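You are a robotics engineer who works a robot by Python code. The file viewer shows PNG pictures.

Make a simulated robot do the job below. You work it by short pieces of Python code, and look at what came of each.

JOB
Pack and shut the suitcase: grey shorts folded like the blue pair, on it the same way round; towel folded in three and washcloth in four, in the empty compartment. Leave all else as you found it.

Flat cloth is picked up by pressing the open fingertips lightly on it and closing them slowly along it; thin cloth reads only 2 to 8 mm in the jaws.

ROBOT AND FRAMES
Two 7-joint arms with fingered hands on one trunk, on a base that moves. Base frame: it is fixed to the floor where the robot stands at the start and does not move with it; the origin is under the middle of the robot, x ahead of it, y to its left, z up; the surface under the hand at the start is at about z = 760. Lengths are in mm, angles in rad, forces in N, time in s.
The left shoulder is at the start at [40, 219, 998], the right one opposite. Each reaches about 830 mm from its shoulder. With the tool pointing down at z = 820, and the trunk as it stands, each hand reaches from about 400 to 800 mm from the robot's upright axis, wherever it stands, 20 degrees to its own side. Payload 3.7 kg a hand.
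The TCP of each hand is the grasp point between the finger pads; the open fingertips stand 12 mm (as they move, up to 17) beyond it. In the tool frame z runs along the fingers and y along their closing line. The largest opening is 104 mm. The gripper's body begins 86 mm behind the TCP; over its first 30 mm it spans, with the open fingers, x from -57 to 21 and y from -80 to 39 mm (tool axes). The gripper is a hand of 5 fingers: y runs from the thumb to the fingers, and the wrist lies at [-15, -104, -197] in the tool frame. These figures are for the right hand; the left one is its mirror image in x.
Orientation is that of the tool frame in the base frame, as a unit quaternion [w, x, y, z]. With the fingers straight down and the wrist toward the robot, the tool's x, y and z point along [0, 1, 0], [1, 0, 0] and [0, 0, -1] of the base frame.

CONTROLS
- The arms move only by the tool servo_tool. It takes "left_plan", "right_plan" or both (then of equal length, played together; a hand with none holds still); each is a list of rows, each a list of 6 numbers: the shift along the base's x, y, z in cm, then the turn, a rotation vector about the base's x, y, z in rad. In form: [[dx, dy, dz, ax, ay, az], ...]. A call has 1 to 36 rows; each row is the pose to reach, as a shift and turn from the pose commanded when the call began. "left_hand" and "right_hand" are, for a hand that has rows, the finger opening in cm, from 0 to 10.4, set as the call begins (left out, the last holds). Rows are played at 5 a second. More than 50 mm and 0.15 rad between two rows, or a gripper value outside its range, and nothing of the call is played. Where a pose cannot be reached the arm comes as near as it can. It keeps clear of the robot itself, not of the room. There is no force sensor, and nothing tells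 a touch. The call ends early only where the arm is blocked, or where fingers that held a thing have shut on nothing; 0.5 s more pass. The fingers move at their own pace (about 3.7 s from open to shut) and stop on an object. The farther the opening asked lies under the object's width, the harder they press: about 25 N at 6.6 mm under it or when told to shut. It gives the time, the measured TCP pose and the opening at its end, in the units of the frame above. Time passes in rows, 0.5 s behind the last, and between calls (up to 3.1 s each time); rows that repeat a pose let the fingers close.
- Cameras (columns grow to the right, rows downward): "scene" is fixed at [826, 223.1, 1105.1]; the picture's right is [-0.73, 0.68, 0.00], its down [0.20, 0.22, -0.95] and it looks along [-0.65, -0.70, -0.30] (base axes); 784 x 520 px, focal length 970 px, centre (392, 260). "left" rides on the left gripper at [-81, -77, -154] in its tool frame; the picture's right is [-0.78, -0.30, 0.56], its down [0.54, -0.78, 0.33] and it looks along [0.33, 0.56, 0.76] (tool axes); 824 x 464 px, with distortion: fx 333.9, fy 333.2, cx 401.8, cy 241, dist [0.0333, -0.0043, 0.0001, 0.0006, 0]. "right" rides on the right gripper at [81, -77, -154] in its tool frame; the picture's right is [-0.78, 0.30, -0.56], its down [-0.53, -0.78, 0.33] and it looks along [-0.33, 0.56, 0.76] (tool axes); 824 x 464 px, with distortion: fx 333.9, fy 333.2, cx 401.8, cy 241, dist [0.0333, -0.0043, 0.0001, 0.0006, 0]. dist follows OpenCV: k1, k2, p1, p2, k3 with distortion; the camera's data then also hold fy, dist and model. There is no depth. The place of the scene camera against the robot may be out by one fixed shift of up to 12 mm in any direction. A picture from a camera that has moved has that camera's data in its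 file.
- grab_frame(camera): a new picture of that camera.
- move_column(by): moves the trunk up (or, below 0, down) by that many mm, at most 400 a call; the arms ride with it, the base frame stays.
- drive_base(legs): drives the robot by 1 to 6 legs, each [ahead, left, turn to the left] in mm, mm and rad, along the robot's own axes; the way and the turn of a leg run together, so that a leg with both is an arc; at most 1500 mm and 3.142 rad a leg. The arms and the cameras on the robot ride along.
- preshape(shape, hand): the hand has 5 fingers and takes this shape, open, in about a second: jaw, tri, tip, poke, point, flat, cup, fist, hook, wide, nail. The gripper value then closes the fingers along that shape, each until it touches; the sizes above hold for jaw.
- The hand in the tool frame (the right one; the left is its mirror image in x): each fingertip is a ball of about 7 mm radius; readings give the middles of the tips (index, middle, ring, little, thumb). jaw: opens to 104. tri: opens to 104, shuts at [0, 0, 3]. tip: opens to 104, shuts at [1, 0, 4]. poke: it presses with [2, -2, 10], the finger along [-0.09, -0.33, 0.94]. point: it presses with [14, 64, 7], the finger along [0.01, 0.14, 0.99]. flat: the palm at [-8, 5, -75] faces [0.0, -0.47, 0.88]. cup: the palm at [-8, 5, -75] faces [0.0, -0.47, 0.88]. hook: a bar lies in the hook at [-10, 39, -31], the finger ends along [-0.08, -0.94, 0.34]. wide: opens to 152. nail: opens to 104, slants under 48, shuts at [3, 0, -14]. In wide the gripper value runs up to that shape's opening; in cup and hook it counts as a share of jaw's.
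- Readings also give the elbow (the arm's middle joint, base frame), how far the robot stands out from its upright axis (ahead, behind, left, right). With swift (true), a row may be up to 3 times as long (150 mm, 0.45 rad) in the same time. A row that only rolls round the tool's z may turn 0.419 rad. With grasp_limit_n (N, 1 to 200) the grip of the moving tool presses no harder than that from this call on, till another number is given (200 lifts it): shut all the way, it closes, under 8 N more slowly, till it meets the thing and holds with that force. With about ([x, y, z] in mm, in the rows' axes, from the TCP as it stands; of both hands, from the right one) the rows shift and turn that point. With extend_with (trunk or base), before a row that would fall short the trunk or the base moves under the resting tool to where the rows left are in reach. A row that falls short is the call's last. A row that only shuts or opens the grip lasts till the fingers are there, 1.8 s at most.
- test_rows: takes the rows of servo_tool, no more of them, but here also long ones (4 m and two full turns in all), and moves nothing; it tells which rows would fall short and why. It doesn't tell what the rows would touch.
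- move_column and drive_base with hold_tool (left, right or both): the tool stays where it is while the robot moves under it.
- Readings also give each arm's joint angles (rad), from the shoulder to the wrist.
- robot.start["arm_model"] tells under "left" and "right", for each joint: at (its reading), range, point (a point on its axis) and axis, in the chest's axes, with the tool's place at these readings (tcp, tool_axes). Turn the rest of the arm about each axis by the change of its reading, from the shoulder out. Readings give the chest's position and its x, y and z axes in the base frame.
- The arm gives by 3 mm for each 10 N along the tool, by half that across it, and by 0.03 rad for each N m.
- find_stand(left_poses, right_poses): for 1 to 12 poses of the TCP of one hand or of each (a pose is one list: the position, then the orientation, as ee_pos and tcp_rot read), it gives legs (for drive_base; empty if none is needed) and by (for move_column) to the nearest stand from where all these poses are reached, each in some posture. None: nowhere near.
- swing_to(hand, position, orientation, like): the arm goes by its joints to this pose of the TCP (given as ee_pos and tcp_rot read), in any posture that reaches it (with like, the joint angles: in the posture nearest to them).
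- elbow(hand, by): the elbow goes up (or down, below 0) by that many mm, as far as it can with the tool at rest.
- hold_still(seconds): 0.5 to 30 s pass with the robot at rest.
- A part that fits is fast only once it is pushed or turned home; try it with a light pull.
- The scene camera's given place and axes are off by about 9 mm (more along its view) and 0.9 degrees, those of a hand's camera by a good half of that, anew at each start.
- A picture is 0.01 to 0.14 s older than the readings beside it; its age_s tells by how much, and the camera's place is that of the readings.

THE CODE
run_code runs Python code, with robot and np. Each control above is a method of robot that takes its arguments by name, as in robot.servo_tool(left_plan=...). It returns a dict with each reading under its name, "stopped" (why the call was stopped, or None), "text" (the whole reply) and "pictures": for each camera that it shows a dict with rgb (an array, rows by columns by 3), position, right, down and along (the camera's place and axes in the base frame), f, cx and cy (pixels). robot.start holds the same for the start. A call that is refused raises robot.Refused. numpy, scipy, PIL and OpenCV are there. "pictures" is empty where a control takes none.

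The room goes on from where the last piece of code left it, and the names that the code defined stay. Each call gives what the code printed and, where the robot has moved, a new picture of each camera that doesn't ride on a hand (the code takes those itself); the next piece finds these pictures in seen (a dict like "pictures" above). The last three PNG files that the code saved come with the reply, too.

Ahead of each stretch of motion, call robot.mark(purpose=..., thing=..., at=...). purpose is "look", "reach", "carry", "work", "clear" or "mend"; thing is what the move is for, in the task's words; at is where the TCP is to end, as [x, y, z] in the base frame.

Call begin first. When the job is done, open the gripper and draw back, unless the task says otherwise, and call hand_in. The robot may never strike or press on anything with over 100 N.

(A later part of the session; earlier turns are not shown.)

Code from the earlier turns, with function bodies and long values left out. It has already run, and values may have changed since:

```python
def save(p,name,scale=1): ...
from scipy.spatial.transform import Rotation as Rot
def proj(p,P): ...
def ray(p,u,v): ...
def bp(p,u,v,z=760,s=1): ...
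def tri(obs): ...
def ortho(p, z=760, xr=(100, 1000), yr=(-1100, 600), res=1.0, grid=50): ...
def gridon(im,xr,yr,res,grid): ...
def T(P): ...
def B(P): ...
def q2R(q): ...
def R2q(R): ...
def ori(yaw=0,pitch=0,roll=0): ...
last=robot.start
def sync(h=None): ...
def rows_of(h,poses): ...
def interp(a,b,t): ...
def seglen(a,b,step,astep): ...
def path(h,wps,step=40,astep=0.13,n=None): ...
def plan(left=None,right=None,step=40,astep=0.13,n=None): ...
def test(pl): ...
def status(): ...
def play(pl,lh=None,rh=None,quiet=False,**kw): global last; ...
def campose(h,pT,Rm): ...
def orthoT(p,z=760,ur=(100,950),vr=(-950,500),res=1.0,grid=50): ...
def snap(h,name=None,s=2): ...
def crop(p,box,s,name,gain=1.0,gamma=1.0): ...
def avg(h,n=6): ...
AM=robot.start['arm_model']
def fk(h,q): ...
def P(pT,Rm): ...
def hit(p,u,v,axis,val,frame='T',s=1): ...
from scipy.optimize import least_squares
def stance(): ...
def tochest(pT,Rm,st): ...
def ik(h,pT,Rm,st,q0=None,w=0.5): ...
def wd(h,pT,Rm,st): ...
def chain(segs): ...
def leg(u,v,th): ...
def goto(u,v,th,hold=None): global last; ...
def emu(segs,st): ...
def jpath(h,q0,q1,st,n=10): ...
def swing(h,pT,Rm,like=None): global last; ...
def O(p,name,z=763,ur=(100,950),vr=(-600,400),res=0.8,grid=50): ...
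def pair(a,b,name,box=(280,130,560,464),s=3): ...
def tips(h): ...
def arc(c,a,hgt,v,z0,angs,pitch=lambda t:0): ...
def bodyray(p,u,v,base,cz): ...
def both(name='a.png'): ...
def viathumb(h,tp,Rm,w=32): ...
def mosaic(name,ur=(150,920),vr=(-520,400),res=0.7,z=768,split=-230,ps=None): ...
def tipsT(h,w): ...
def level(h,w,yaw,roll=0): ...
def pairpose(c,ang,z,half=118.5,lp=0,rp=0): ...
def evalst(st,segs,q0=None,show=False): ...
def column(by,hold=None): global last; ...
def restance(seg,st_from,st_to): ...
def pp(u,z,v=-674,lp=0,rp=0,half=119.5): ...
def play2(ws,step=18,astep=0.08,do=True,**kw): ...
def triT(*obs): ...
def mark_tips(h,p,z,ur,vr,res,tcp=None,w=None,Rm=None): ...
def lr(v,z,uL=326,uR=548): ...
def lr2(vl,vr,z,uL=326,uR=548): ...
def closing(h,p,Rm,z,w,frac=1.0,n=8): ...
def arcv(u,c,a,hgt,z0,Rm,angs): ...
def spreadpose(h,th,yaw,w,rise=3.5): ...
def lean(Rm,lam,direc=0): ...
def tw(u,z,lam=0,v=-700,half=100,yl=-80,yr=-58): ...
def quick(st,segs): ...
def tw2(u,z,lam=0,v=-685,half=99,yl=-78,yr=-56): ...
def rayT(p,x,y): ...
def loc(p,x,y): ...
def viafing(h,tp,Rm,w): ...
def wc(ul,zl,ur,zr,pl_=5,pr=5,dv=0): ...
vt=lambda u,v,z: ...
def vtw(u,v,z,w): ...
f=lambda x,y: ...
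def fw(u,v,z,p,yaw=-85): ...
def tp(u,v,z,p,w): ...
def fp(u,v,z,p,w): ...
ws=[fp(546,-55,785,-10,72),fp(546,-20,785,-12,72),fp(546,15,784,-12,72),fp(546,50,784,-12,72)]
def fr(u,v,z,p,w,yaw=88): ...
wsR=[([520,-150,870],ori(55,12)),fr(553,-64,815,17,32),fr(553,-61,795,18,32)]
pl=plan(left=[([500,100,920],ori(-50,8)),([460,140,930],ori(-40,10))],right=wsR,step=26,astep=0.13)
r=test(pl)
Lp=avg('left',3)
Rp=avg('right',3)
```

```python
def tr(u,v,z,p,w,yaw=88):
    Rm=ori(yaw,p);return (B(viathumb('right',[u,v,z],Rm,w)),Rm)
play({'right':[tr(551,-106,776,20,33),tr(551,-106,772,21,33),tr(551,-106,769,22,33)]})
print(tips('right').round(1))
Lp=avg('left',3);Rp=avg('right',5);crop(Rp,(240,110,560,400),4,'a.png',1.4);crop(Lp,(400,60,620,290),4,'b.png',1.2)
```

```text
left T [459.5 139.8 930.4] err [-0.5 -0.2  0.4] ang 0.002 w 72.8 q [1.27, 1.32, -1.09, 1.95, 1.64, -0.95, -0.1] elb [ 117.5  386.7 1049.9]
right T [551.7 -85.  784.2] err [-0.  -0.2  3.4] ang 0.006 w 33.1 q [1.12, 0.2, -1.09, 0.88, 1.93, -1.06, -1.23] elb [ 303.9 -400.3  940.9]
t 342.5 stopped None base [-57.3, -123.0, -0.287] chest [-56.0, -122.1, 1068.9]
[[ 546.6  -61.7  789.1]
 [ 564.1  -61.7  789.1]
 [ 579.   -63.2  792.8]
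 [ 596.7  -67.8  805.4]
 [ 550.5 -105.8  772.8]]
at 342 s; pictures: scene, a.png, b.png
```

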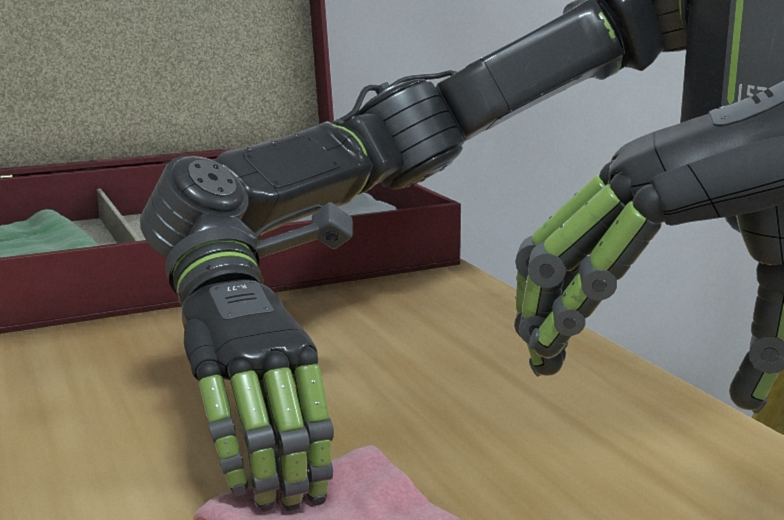

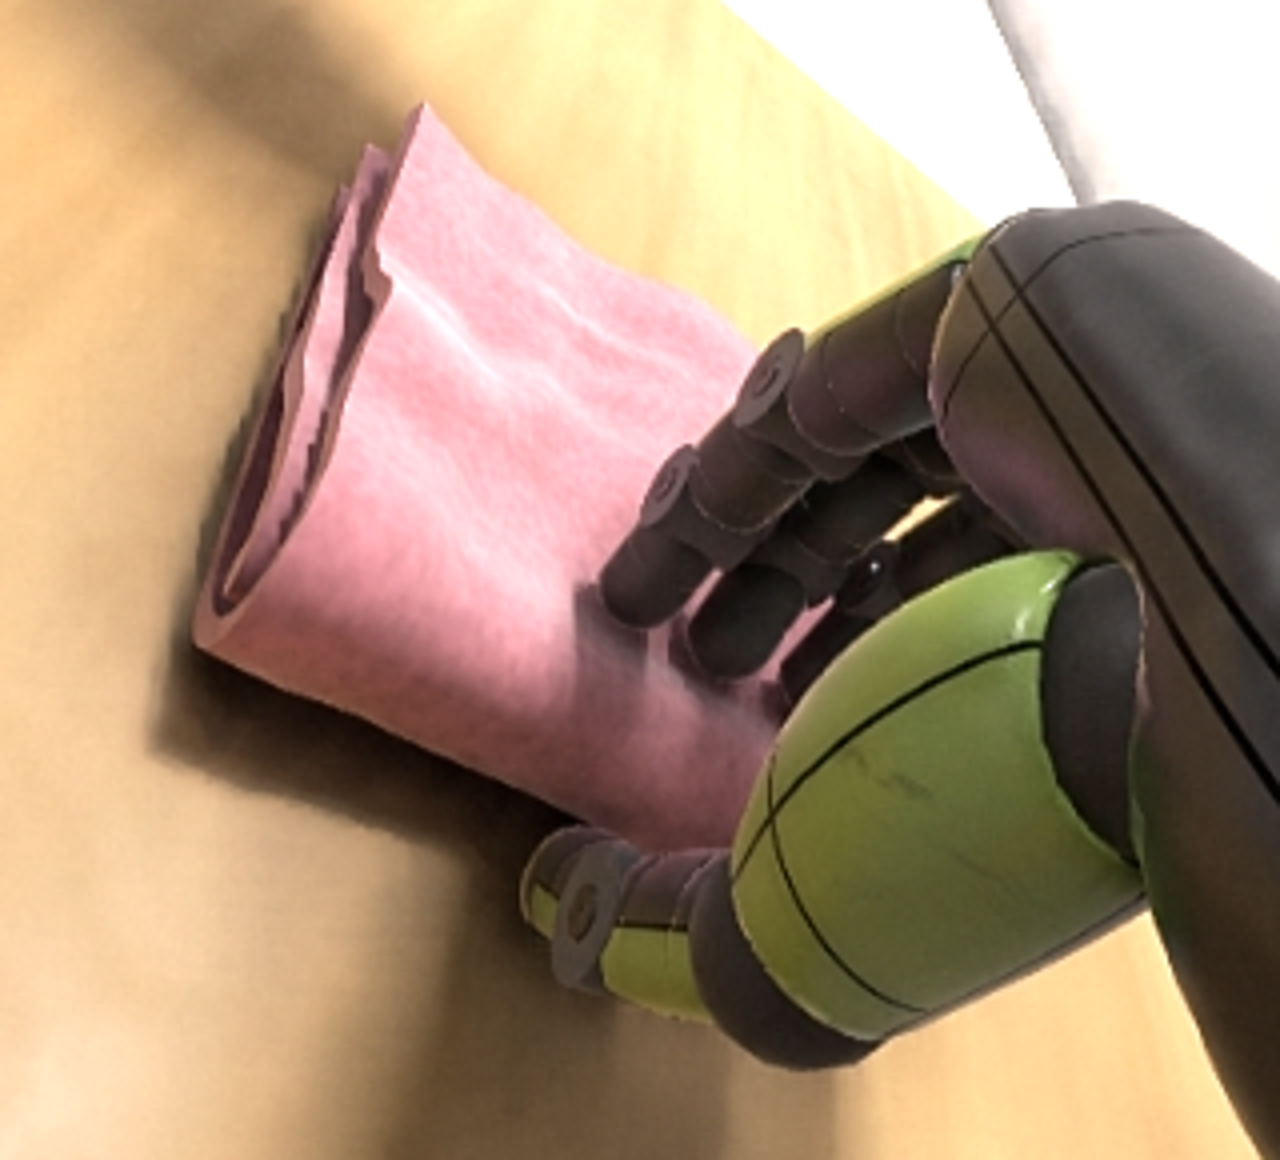

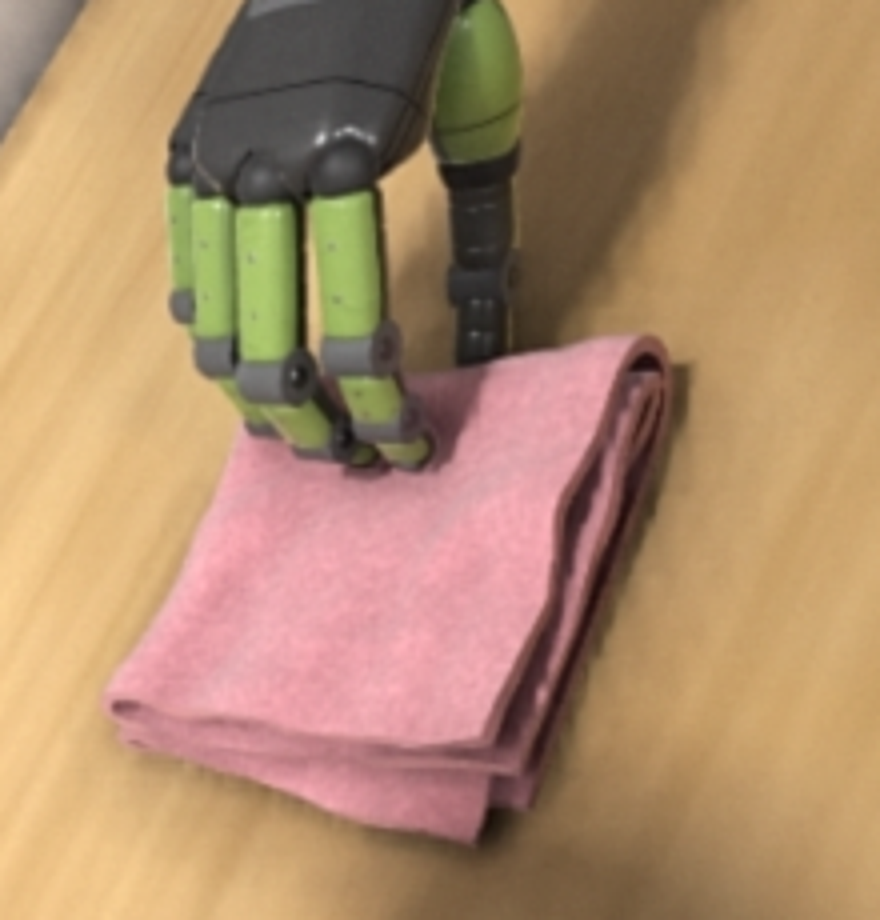

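```python
rows=[]
for i in range(8):
    w=max(9,33-5.6*(i+1));p=min(38,np.degrees(np.arcsin(17/(w+15))))
    a,Rm=fr(553,-61.5,788.5,p,w);rows.append((B(a),Rm))
robot.mark(purpose='carry',thing='washcloth',at=B([610,-700,805]).tolist())
play({'right':rows},rh=0)
print(tips('right').round(1))
Lp=avg('left',3);Rp=avg('right',5);crop(Rp,(240,110,560,400),4,'a.png',1.4);crop(Lp,(400,60,620,290),4,'b.png',1.2)
```

```text
left T [459.9 140.1 930. ] err [-0.1  0.1  0. ] ang 0.003 w 72.8 q [1.27, 1.32, -1.09, 1.95, 1.64, -0.95, -0.1] elb [ 117.5  386.7 1049.9]
right T [552.7 -73.1 784.9] err [0.2 0.  1. ] ang 0.003 w 0.0 q [1.01, 0.16, -0.94, 0.78, 2.15, -1.08, -1.51] elb [ 291.1 -391.6  912.9]
t 344.5 stopped None base [-57.3, -123.0, -0.287] chest [-55.6, -121.9, 1069.2]
[[545.5 -66.2 784.4]
 [565.5 -65.9 784.9]
 [581.4 -72.5 785.7]
 [595.3 -80.6 794.8]
 [554.1 -81.3 774.7]]
at 344 s; pictures: scene, a.png, b.png
```

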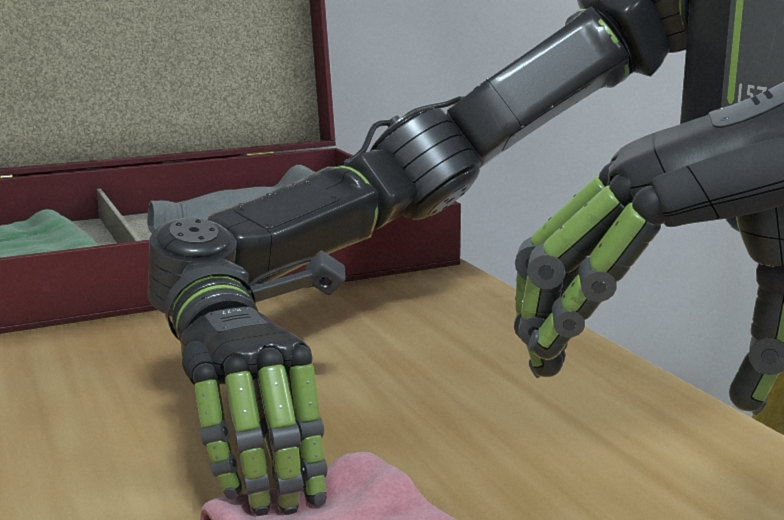

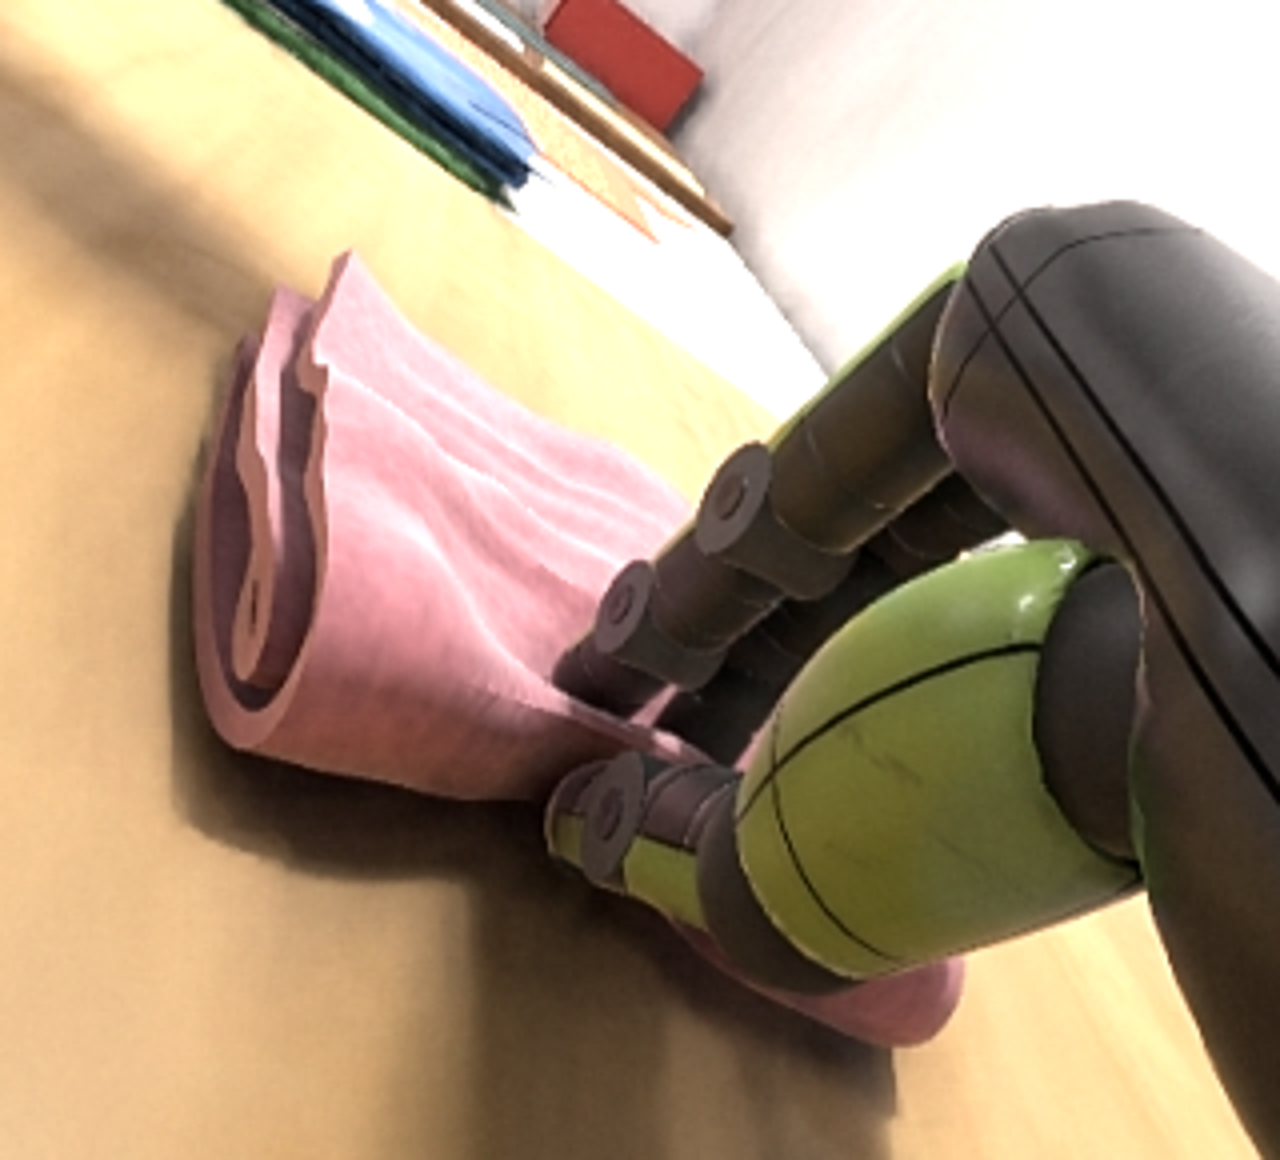

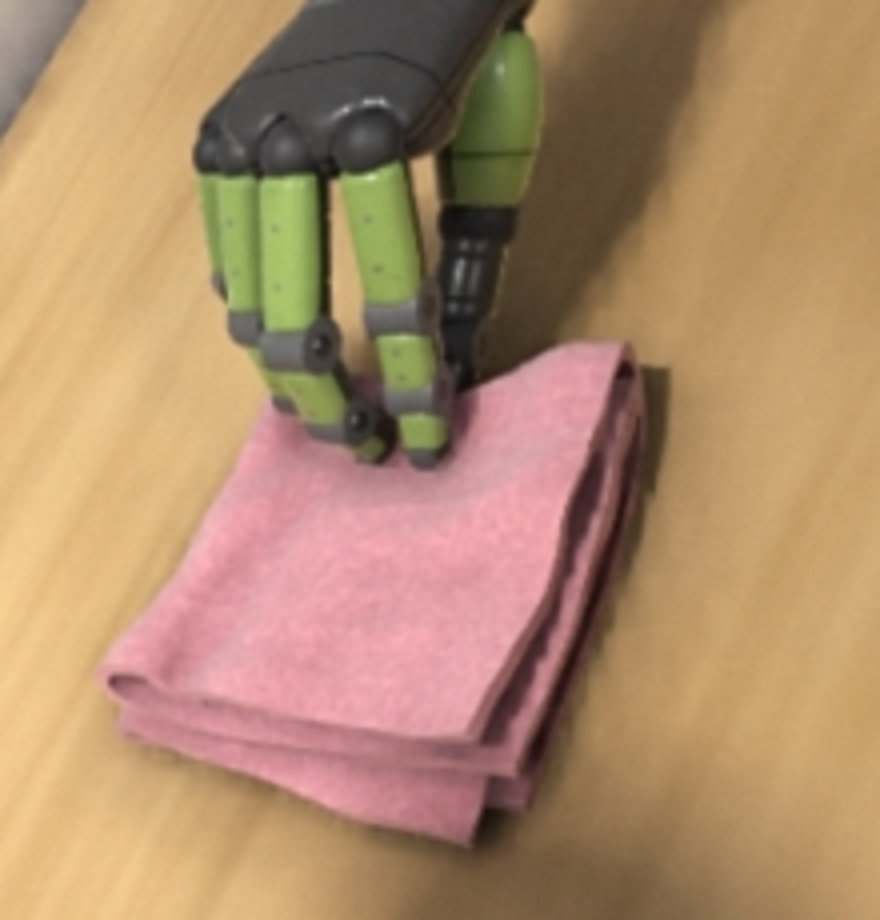

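```python
Rc_=ori(88,38)
play(plan(right=[([553,-73,797],Rc_),([553,-68,825],Rc_),([553,-60,850],Rc_)],step=14))
Lp=avg('left',3);Rp=avg('right',5);crop(Rp,(160,110,560,464),3.3,'a.png',1.4);crop(Lp,(400,40,640,290),4,'b.png',1.2)
```

```text
left T [460.  140.2 929.9] err [-0.   0.2 -0.1] ang 0.003 w 72.8 q [1.27, 1.32, -1.09, 1.95, 1.64, -0.95, -0.1] elb [ 117.2  387.8 1050.2]
right T [552.3 -60.9 849.9] err [-0.7 -0.9 -0.1] ang 0.005 w 0.0 q [1.08, 0.2, -0.94, 0.93, 2.09, -1.04, -1.31] elb [ 299.2 -402.8  932. ]
t 346.6 stopped None base [-57.3, -123.0, -0.287] chest [-55.2, -121.9, 1069.1]
at 347 s; pictures: scene, a.png, b.png
```

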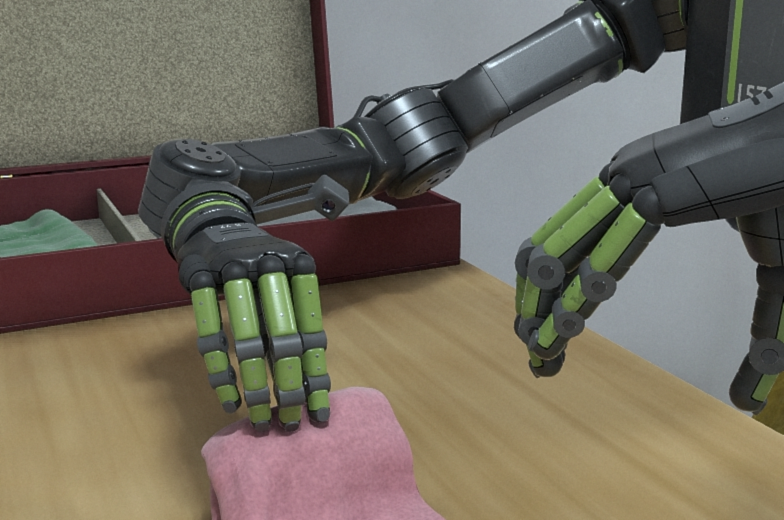

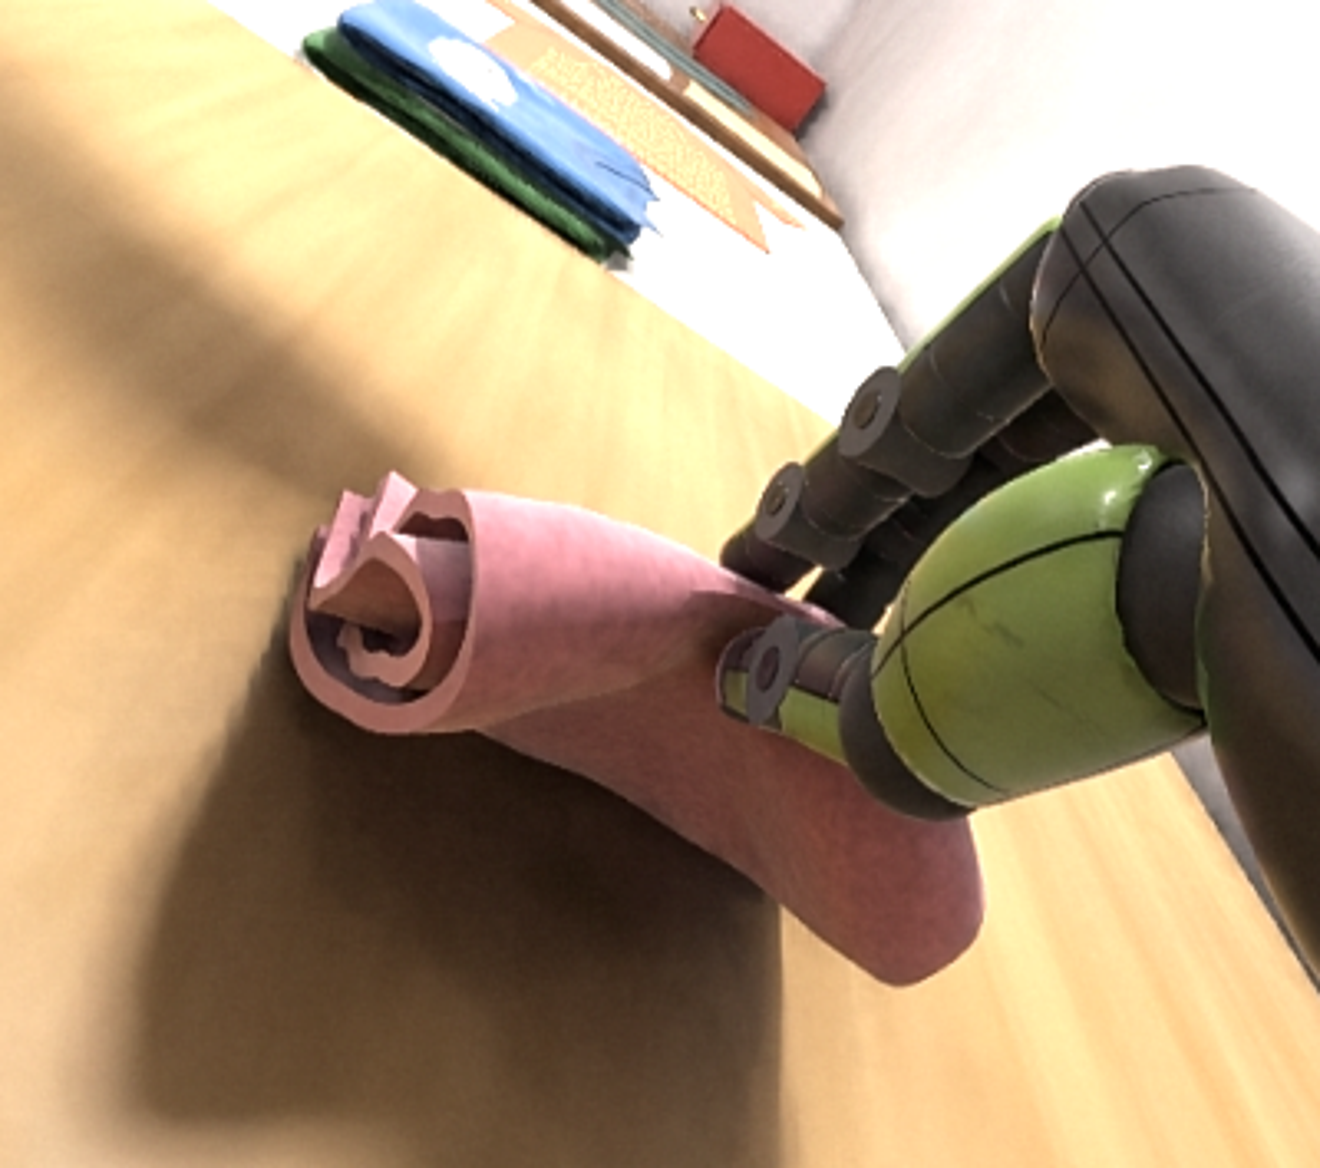

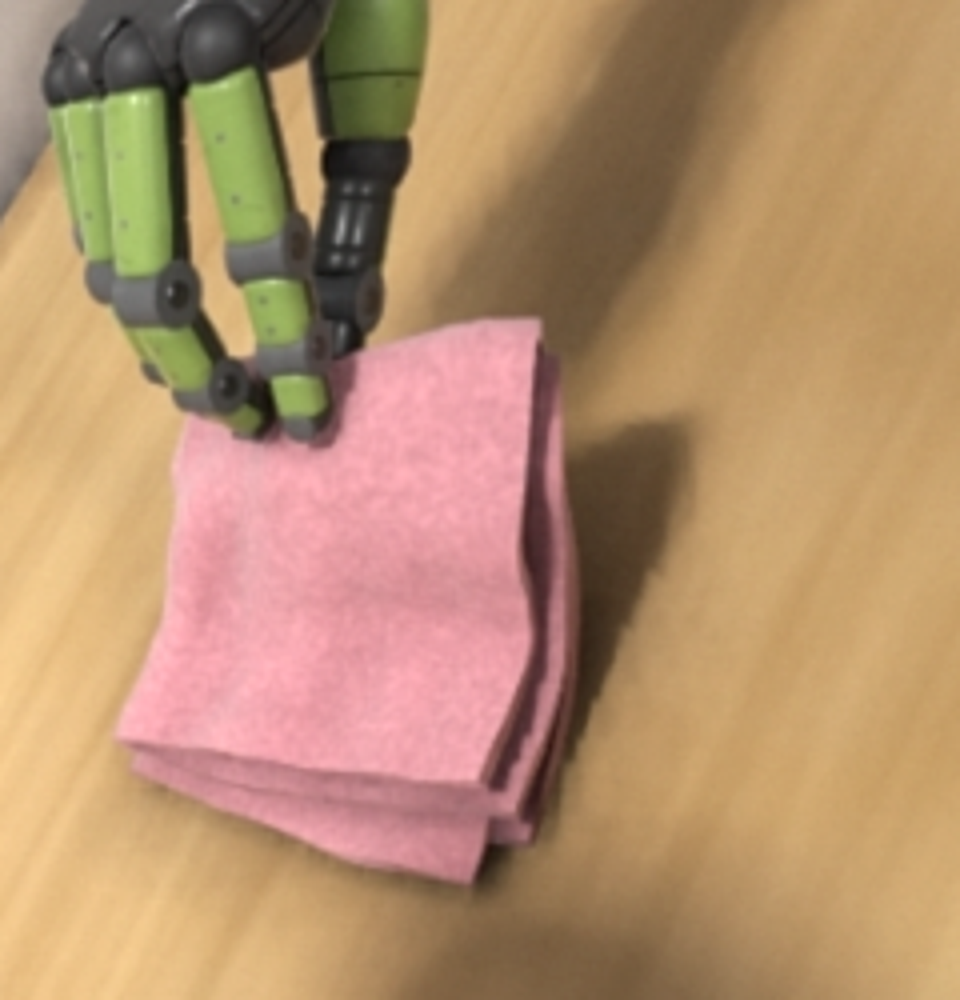

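```python
wsC=[([556,-50,900],ori(86,40)),([565,-110,970],ori(70,42)),([620,-330,1005],ori(30,42)),([690,-560,1000],ori(0,42)),([705,-640,975],ori(-6,42))]
wsL=[([722,-645,915],ori(-6,42)),([690,-645,860],ori(-4,38)),([612,-645,808],ori(-2,32))]
evalst(stance(),[dict(right=w) for w in wsC+wsL],show=True)
pl=plan(right=wsC+wsL,step=40);r=test(pl)
pl=plan(right=wsC[:2],step=20,astep=0.08)
if 'every row is in reach' in r['text']: play(pl)
Lp=avg('left',3);Rp=avg('right',3);both('a.png')
```

```text
right [1.13, 0.21, -0.93, 1.0, 2.09, -0.99, -1.21] e 0.0 elb [ 305.1 -404.3  947.1] wd 555
right [1.16, 0.48, -0.96, 1.4, 1.93, -0.7, -0.77] e 0.0 elb [ 285.2 -485.6  965. ] wd 493
right [0.96, 0.8, -0.63, 1.67, 1.1, -0.67, 0.05] e 0.0 elb [ 213.2 -572.4  953.4] wd 440
right [1.01, 0.86, -0.54, 1.27, 0.84, -0.61, 0.16] e 0.0 elb [ 207.  -585.7  970.3] wd 514
right [1.06, 0.84, -0.55, 1.0, 0.97, -0.49, -0.04] e 0.0 elb [ 215.3 -582.1  978.4] wd 555
right [1.04, 0.76, -0.56, 0.8, 1.17, -0.34, -0.31] e 0.0 elb [ 229.6 -562.6  964.5] wd 577
right [0.89, 0.82, -0.55, 0.91, 1.25, -0.35, -0.32] e 0.0 elb [ 200.2 -578.   943.4] wd 566
right [0.58, 1.01, -0.49, 1.21, 1.17, -0.35, -0.09] e 0.0 elb [ 127.7 -615.9  933.2] wd 523
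every row is in reach
right fingertips at the last pose, as now bent (base frame): [[418.0, -785.0, 806.0], [412.0, -803.0, 806.0], [402.0, -817.0, 808.0], [391.0, -829.0, 819.0], [400.0, -788.0, 799.0]]
left T [460.1 140.3 930. ] err [0.1 0.3 0. ] ang 0.004 w 72.8 q [1.27, 1.32, -1.09, 1.94, 1.64, -0.95, -0.1] elb [ 116.2  387.3 1050.3]
right T [ 565.6 -110.6  969.8] err [ 0.6 -0.6 -0.2] ang 0.004 w 0.0 q [1.18, 0.5, -1.0, 1.41, 1.97, -0.67, -0.79] elb [ 285.8 -492.1  970.8]
t 348.9 stopped None base [-57.3, -123.0, -0.287] chest [-55.4, -122.2, 1069.0]
at 349 s; pictures: scene, a.png
```

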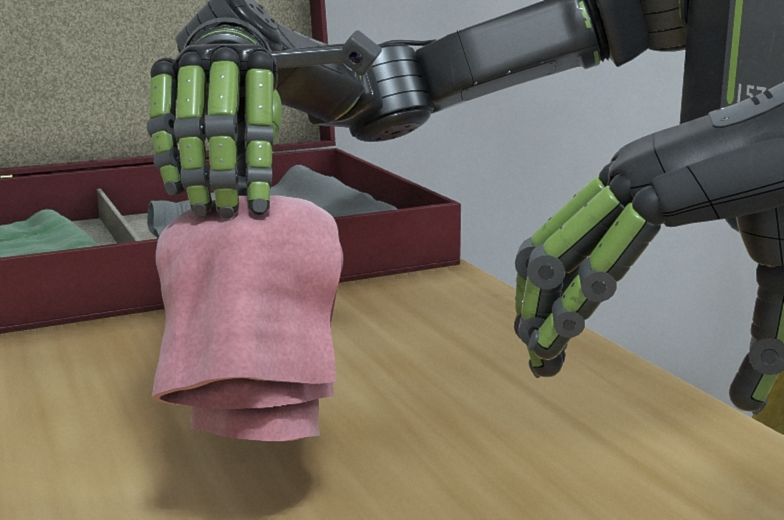

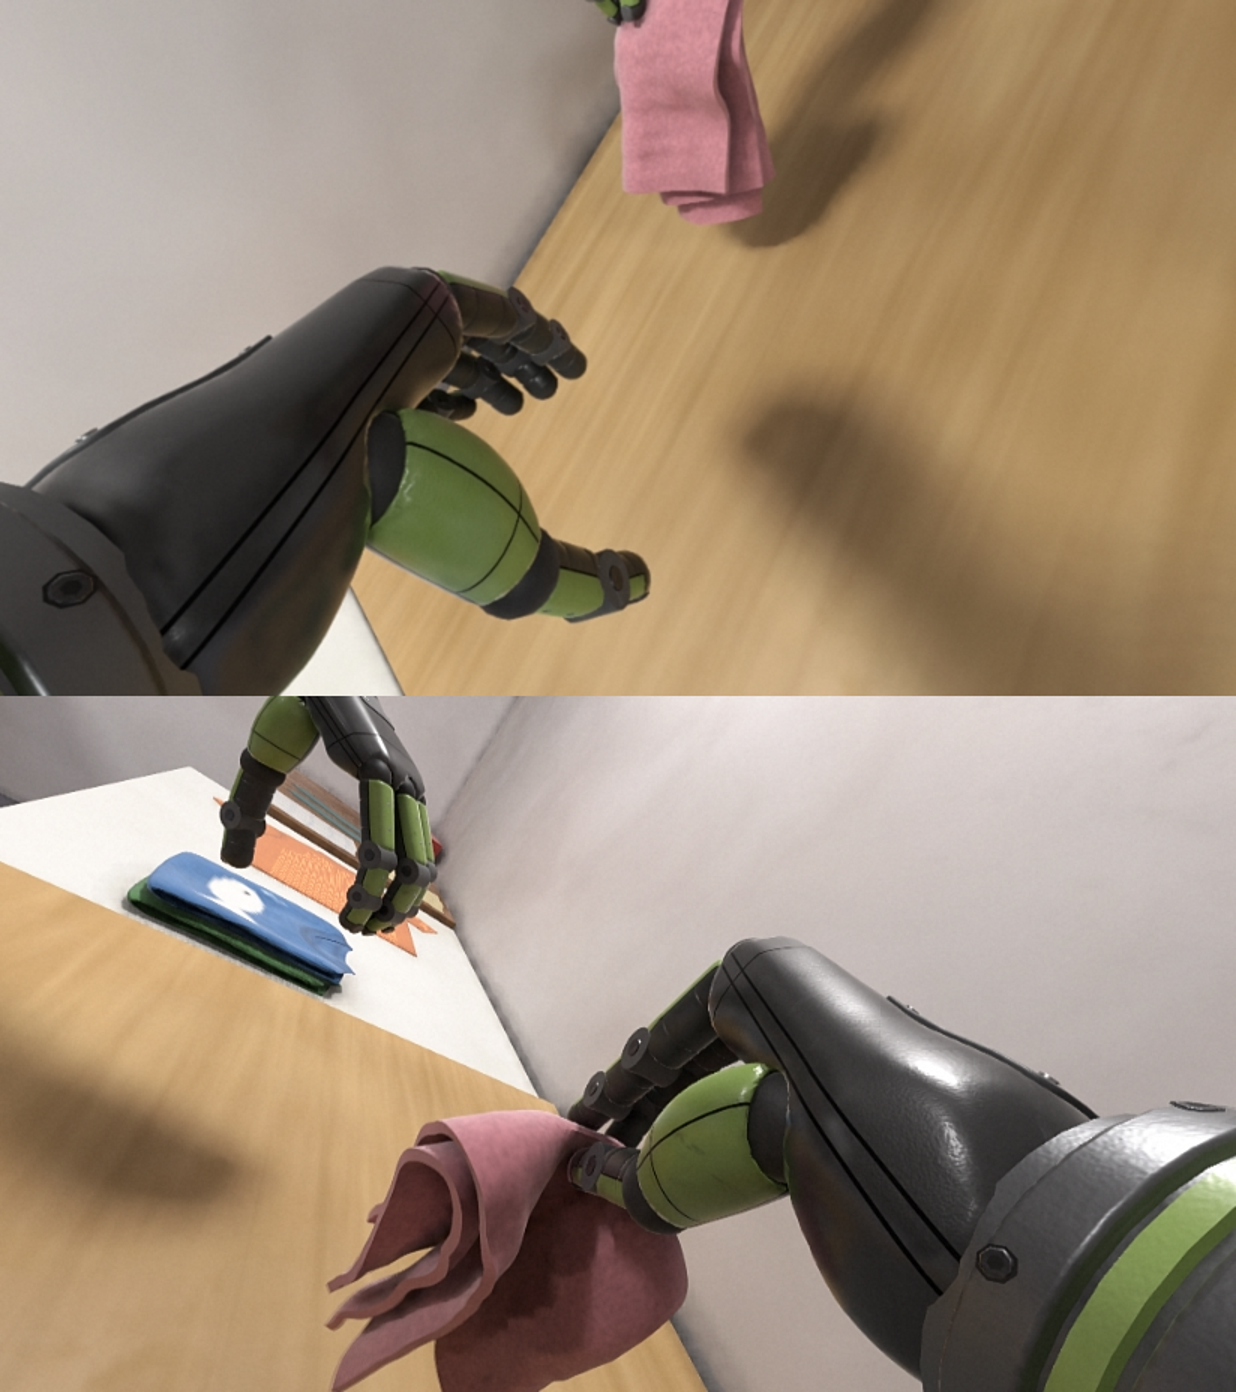

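```python
Lp=avg('left',6);Rp=avg('right',6);Sp=avg('scene',4)
crop(Rp,(190,250,490,464),4.5,'a.png',1.4);crop(Lp,(390,0,540,170),6,'b.png',1.1);crop(Sp,(120,170,380,470),4,'s.png',1.1)
```

```text
at 350 s; pictures: a.png, b.png, s.png
```

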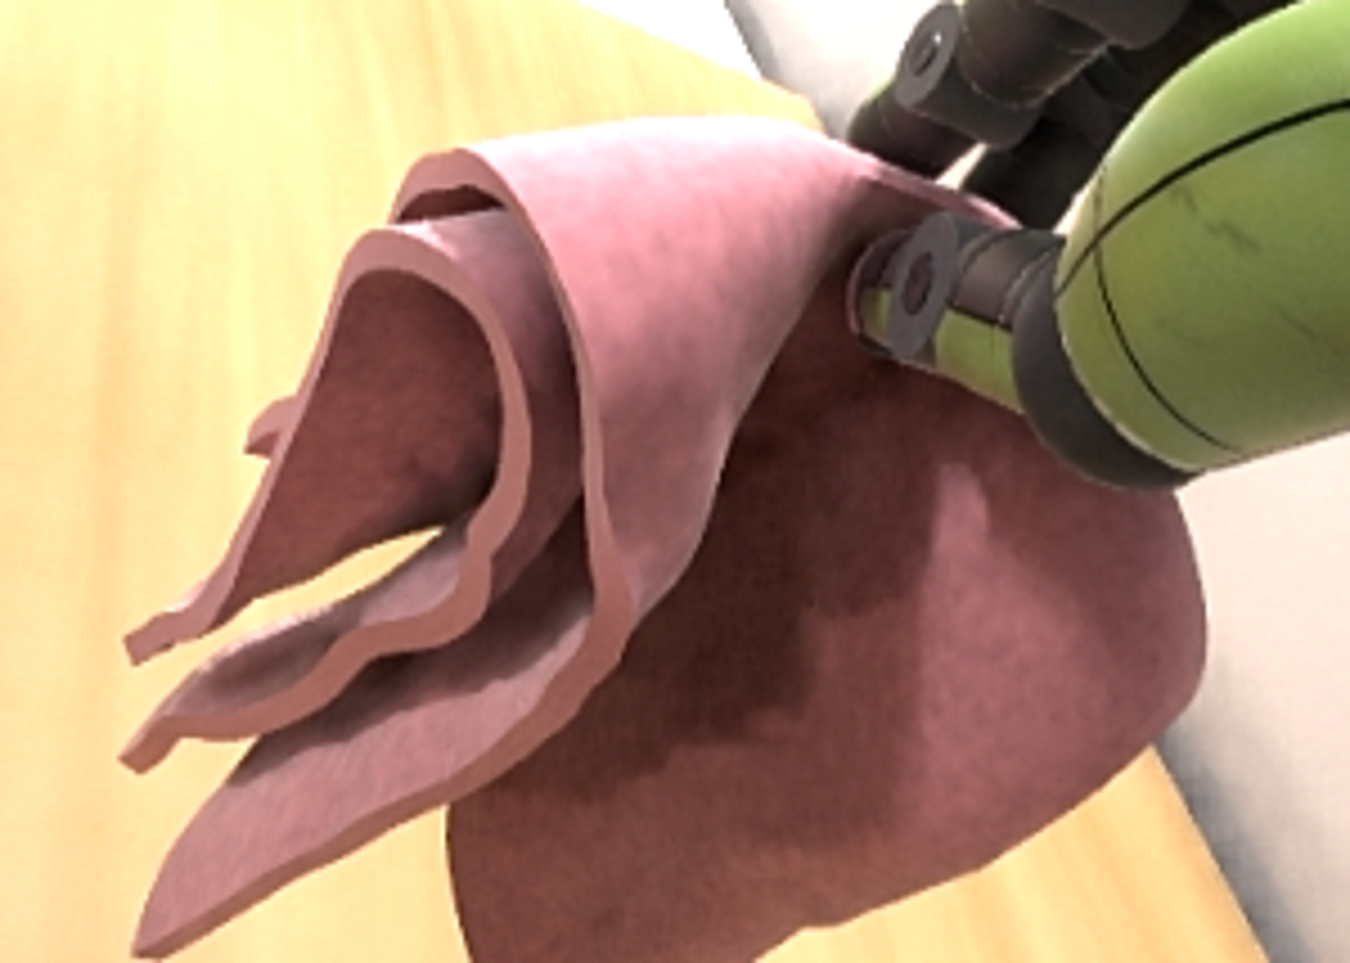

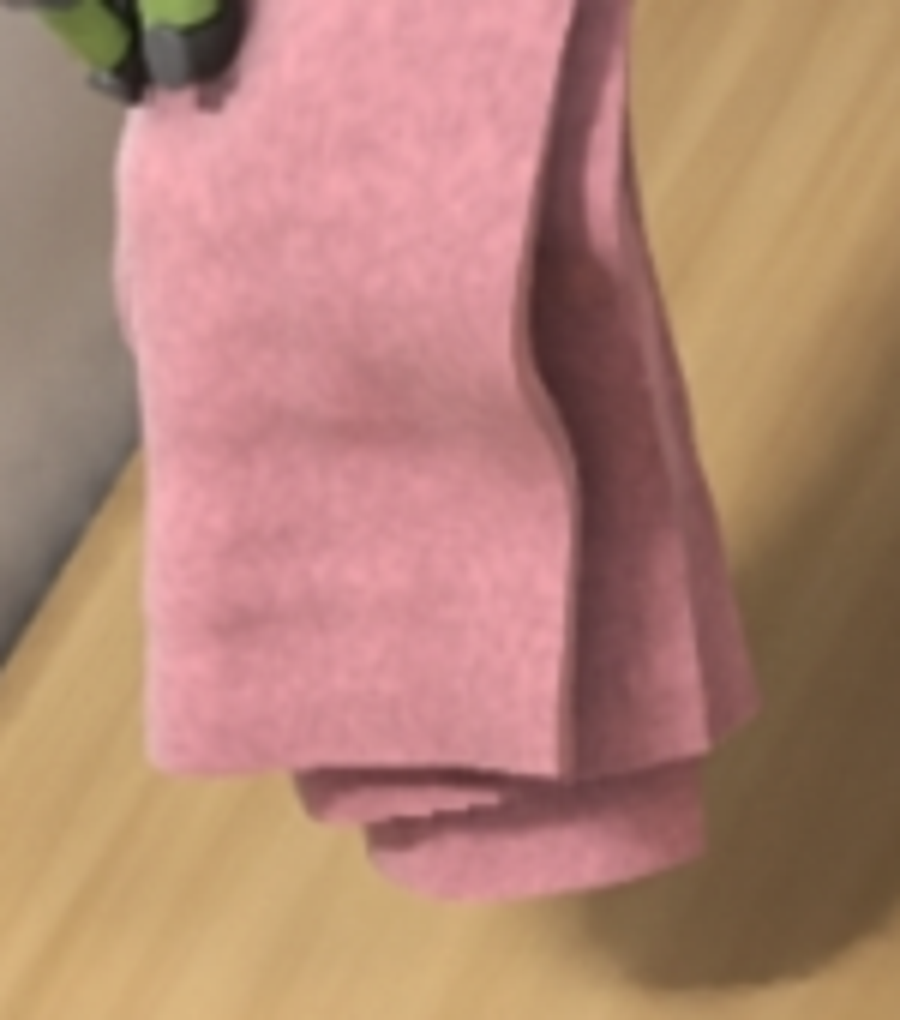

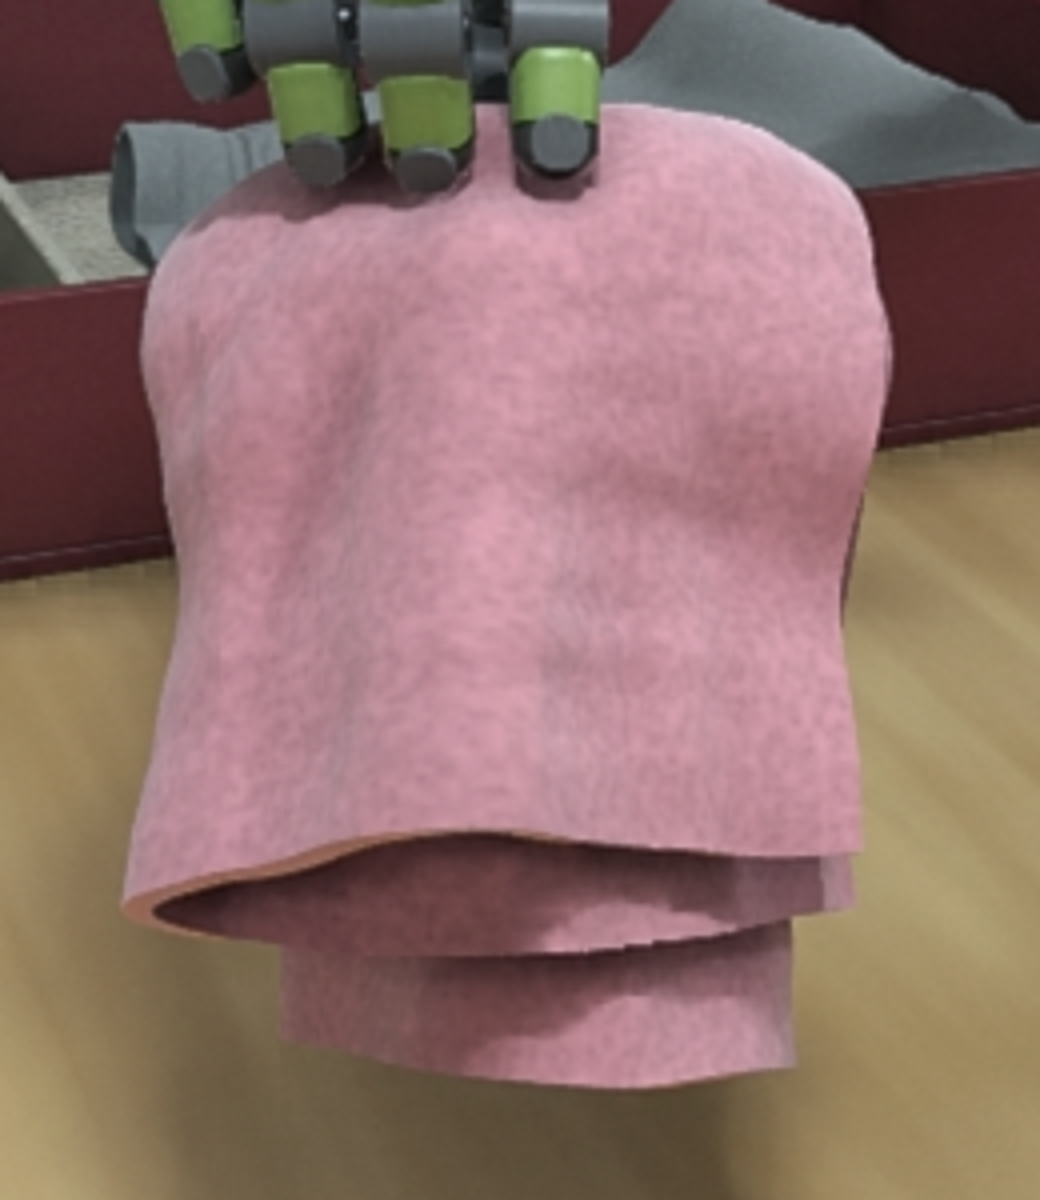

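```python
stP=(50,-195,0,1069)
wsC=[([640,-330,1010],ori(25,42)),([665,-600,1020],ori(-35,42)),([668,-790,1000],ori(-72,42))]
wsL=[([668,-815,950],ori(-75,42)),([668,-740,915],ori(-78,40)),([668,-670,860],ori(-82,34)),([668,-615,812],ori(-85,24))]
segs=[dict(right=w) for w in wsC+wsL]
evalst(stP,segs,show=True);emu(segs,stP)
```

```text
right [0.77, 0.55, -0.38, 1.98, 0.63, -1.03, 0.29] e 0.0 elb [ 293.5 -572.   886.5] wd 369
right [0.79, 0.6, -0.27, 1.83, -0.18, -1.42, 0.71] e 0.0 elb [ 290.6 -588.1  898.5] wd 405
right [1.03, 0.62, -0.35, 1.16, -0.55, -1.42, 1.02] e 0.0 elb [ 324.  -589.8  950.5] wd 532
right [0.99, 0.61, -0.35, 1.03, -0.6, -1.35, 1.16] e 0.0 elb [ 319.9 -588.4  940.9] wd 551
right [0.94, 0.49, -0.39, 1.1, -0.67, -1.54, 1.22] e 0.0 elb [ 328.7 -554.9  917.5] wd 541
right [0.92, 0.34, -0.41, 1.03, -0.71, -1.67, 1.32] e 0.0 elb [ 340.9 -511.1  903.1] wd 550
right [0.93, 0.22, -0.36, 0.94, -0.66, -1.73, 1.4] e 0.0 elb [ 350.4 -475.8  900.6] wd 562
(50, -195, 0, 1069) ['every row is in reach']
at 350 s; pictures: scene
```

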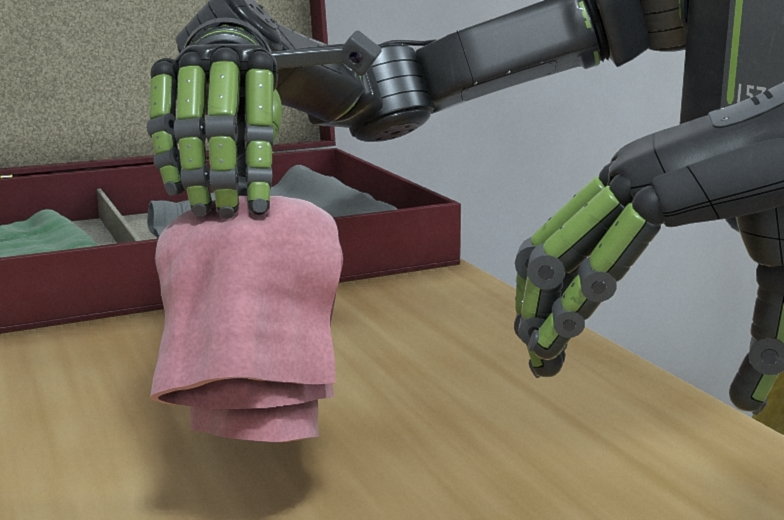

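```python
def ike(h,pT,Rm,st,ez,q0=None):
    p,Rr,Rc,c=tochest(pT,Rm,st);rg=np.array(AM[h]['range']);q0=np.clip(np.array(q0 if q0 is not None else last[h+'_joint angles']),rg[:,0]+.02,rg[:,1]-.02)
    def f(q):
        a,b,pts=fk(h,q);return np.r_[a-p,200*Rot.from_matrix(b@Rr.T).as_rotvec(),0.05*(q-q0),0.05*((Rc@pts[3]+c)[2]-ez)]
    s=least_squares(f,q0,bounds=(rg[:,0]+.01,rg[:,1]-.01));pts=fk(h,s.x)[2]
    return s.x,np.linalg.norm(s.fun[:6]),T(pts@Rc.T+c)
for ez in(980,1060):
    q=None
    for w in wsC+wsL:
        q,e_,pts=ike('right',*w,stP,ez,q);print(ez,q.round(2).tolist(),round(e_,1),pts[3].round(),pts[5].round())
```

```text
980 [1.08, 0.87, -0.88, 1.98, 0.6, -0.78, 0.73] 0.0 [ 285. -645.  980.] [ 456. -432. 1087.]
980 [1.04, 0.92, -0.76, 1.83, 0.04, -1.44, 1.11] 0.0 [ 271. -656.  980.] [ 485. -492. 1097.]
980 [1.12, 0.75, -0.65, 1.16, -0.33, -1.49, 1.17] 0.0 [ 313. -619.  980.] [ 589. -595. 1077.]
980 [1.12, 0.77, -0.8, 1.03, -0.28, -1.43, 1.34] 0.0 [ 310. -623.  980.] [ 599. -616. 1027.]
980 [1.16, 0.71, -1.02, 1.1, -0.18, -1.67, 1.5] 0.0 [ 325. -606.  980.] [ 610. -541.  999.]
980 [1.21, 0.59, -1.21, 1.03, 0.02, -1.8, 1.68] 0.0 [ 348. -572.  980.] [ 626. -477.  965.]
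980 [1.23, 0.49, -1.29, 0.94, 0.24, -1.82, 1.81] 0.0 [ 364. -543.  980.] [ 638. -441.  950.]
1060 [1.5, 0.99, -1.43, 1.98, 0.47, -0.62, 1.13] 0.0 [ 280. -666. 1060.] [ 456. -432. 1087.]
1060 [1.49, 1.06, -1.38, 1.83, 0.21, -1.41, 1.41] 0.0 [ 261. -679. 1060.] [ 485. -492. 1097.]
1060 [1.51, 0.9, -1.44, 1.16, 0.13, -1.52, 1.5] 0.0 [ 301. -649. 1060.] [ 589. -595. 1077.]
1060 [1.53, 0.87, -1.66, 1.03, 0.22, -1.44, 1.67] 0.0 [ 309. -642. 1060.] [ 599. -616. 1027.]
1060 [1.54, 0.76, -1.79, 1.1, 0.34, -1.64, 1.81] 0.0 [ 333. -616. 1060.] [ 610. -541.  999.]
1060 [1.56, 0.58, -1.96, 1.03, 0.61, -1.7, 1.99] 0.0 [ 364. -571. 1060.] [ 626. -477.  965.]
1060 [1.57, 0.45, -2.08, 0.94, 0.92, -1.64, 2.09] 0.0 [ 382. -535. 1060.] [ 638. -441.  950.]
at 350 s; pictures: none, as the robot has not moved
```

```python
robot.mark(purpose='carry',thing='washcloth',at=B([668,-615,812]).tolist())
goto(50,-195,0)
last=robot.elbow(hand='right',by=110);sync();status()
wsC=[([650,-330,1012],ori(28,42)),([665,-600,1025],ori(-35,42)),([668,-770,1005],ori(-72,42))]
evalst(stance(),[dict(right=w) for w in wsC+wsL],show=True)
```

```text
stance [  48.2 -198.5    0.1 1068.9] hands moved {'left': array([ 69.8, -56.1,   0. ]), 'right': array([ 71.7, -55.4,   0. ])} None
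left T [529.8  83.9 930. ] err [0. 0. 0.] ang 0.000 w 72.8 q [1.27, 1.32, -1.09, 1.95, 1.64, -0.95, -0.1] elb [ 184.3  328.1 1050. ]
right T [ 636.7 -165.4  970. ] err [0. 0. 0.] ang 0.000 w 0.0 q [1.19, 0.5, -1.0, 1.41, 1.97, -0.68, -0.78] elb [ 360.4 -549.5  971. ]
t 351.3 stopped None base [-8.7, -204.1, -0.28] chest [-2.6, -200.4, 1068.9]
left T [529.8  84.  929.7] err [0. 0. 0.] ang 0.000 w 72.8 q [1.27, 1.32, -1.09, 1.95, 1.64, -0.95, -0.1] elb [ 184.3  328.1 1050. ]
right T [ 637.3 -165.5  970. ] err [0. 0. 0.] ang 0.000 w 0.0 q [1.58, 0.58, -1.66, 1.41, 2.87, -0.42, -1.33] elb [ 367.4 -570.6 1070.9]
t 353.0 stopped None base [-8.8, -204.1, -0.28] chest [-2.7, -200.1, 1068.9]
right [2.3, 0.74, -2.49, 1.91, 2.85, 0.43, -0.75] e 0.0 elb [ 279.2 -620.2 1219.5] wd 386
right [0.77, 0.41, -0.1, 1.82, 2.85, 1.38, -2.63] e 0.0 elb [ 304.9 -541.   875. ] wd 406
right [1.0, 0.48, -0.17, 1.2, 2.42, 1.4, -2.22] e 0.0 elb [ 336.2 -558.8  933.4] wd 526
right [0.96, 0.51, -0.16, 1.03, 2.38, 1.29, -2.07] e 0.0 elb [ 327.2 -568.2  927.6] wd 551
right [0.91, 0.39, -0.21, 1.09, 2.3, 1.47, -2.0] e 0.0 elb [ 332.7 -531.5  904.2] wd 542
right [0.9, 0.24, -0.22, 1.02, 2.26, 1.6, -1.89] e 0.0 elb [ 341.4 -488.2  893.1] wd 552
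right [0.92, 0.13, -0.18, 0.93, 2.3, 1.67, -1.81] e 0.0 elb [ 349.8 -454.6  894.7] wd 564
at 353 s; pictures: scene
```

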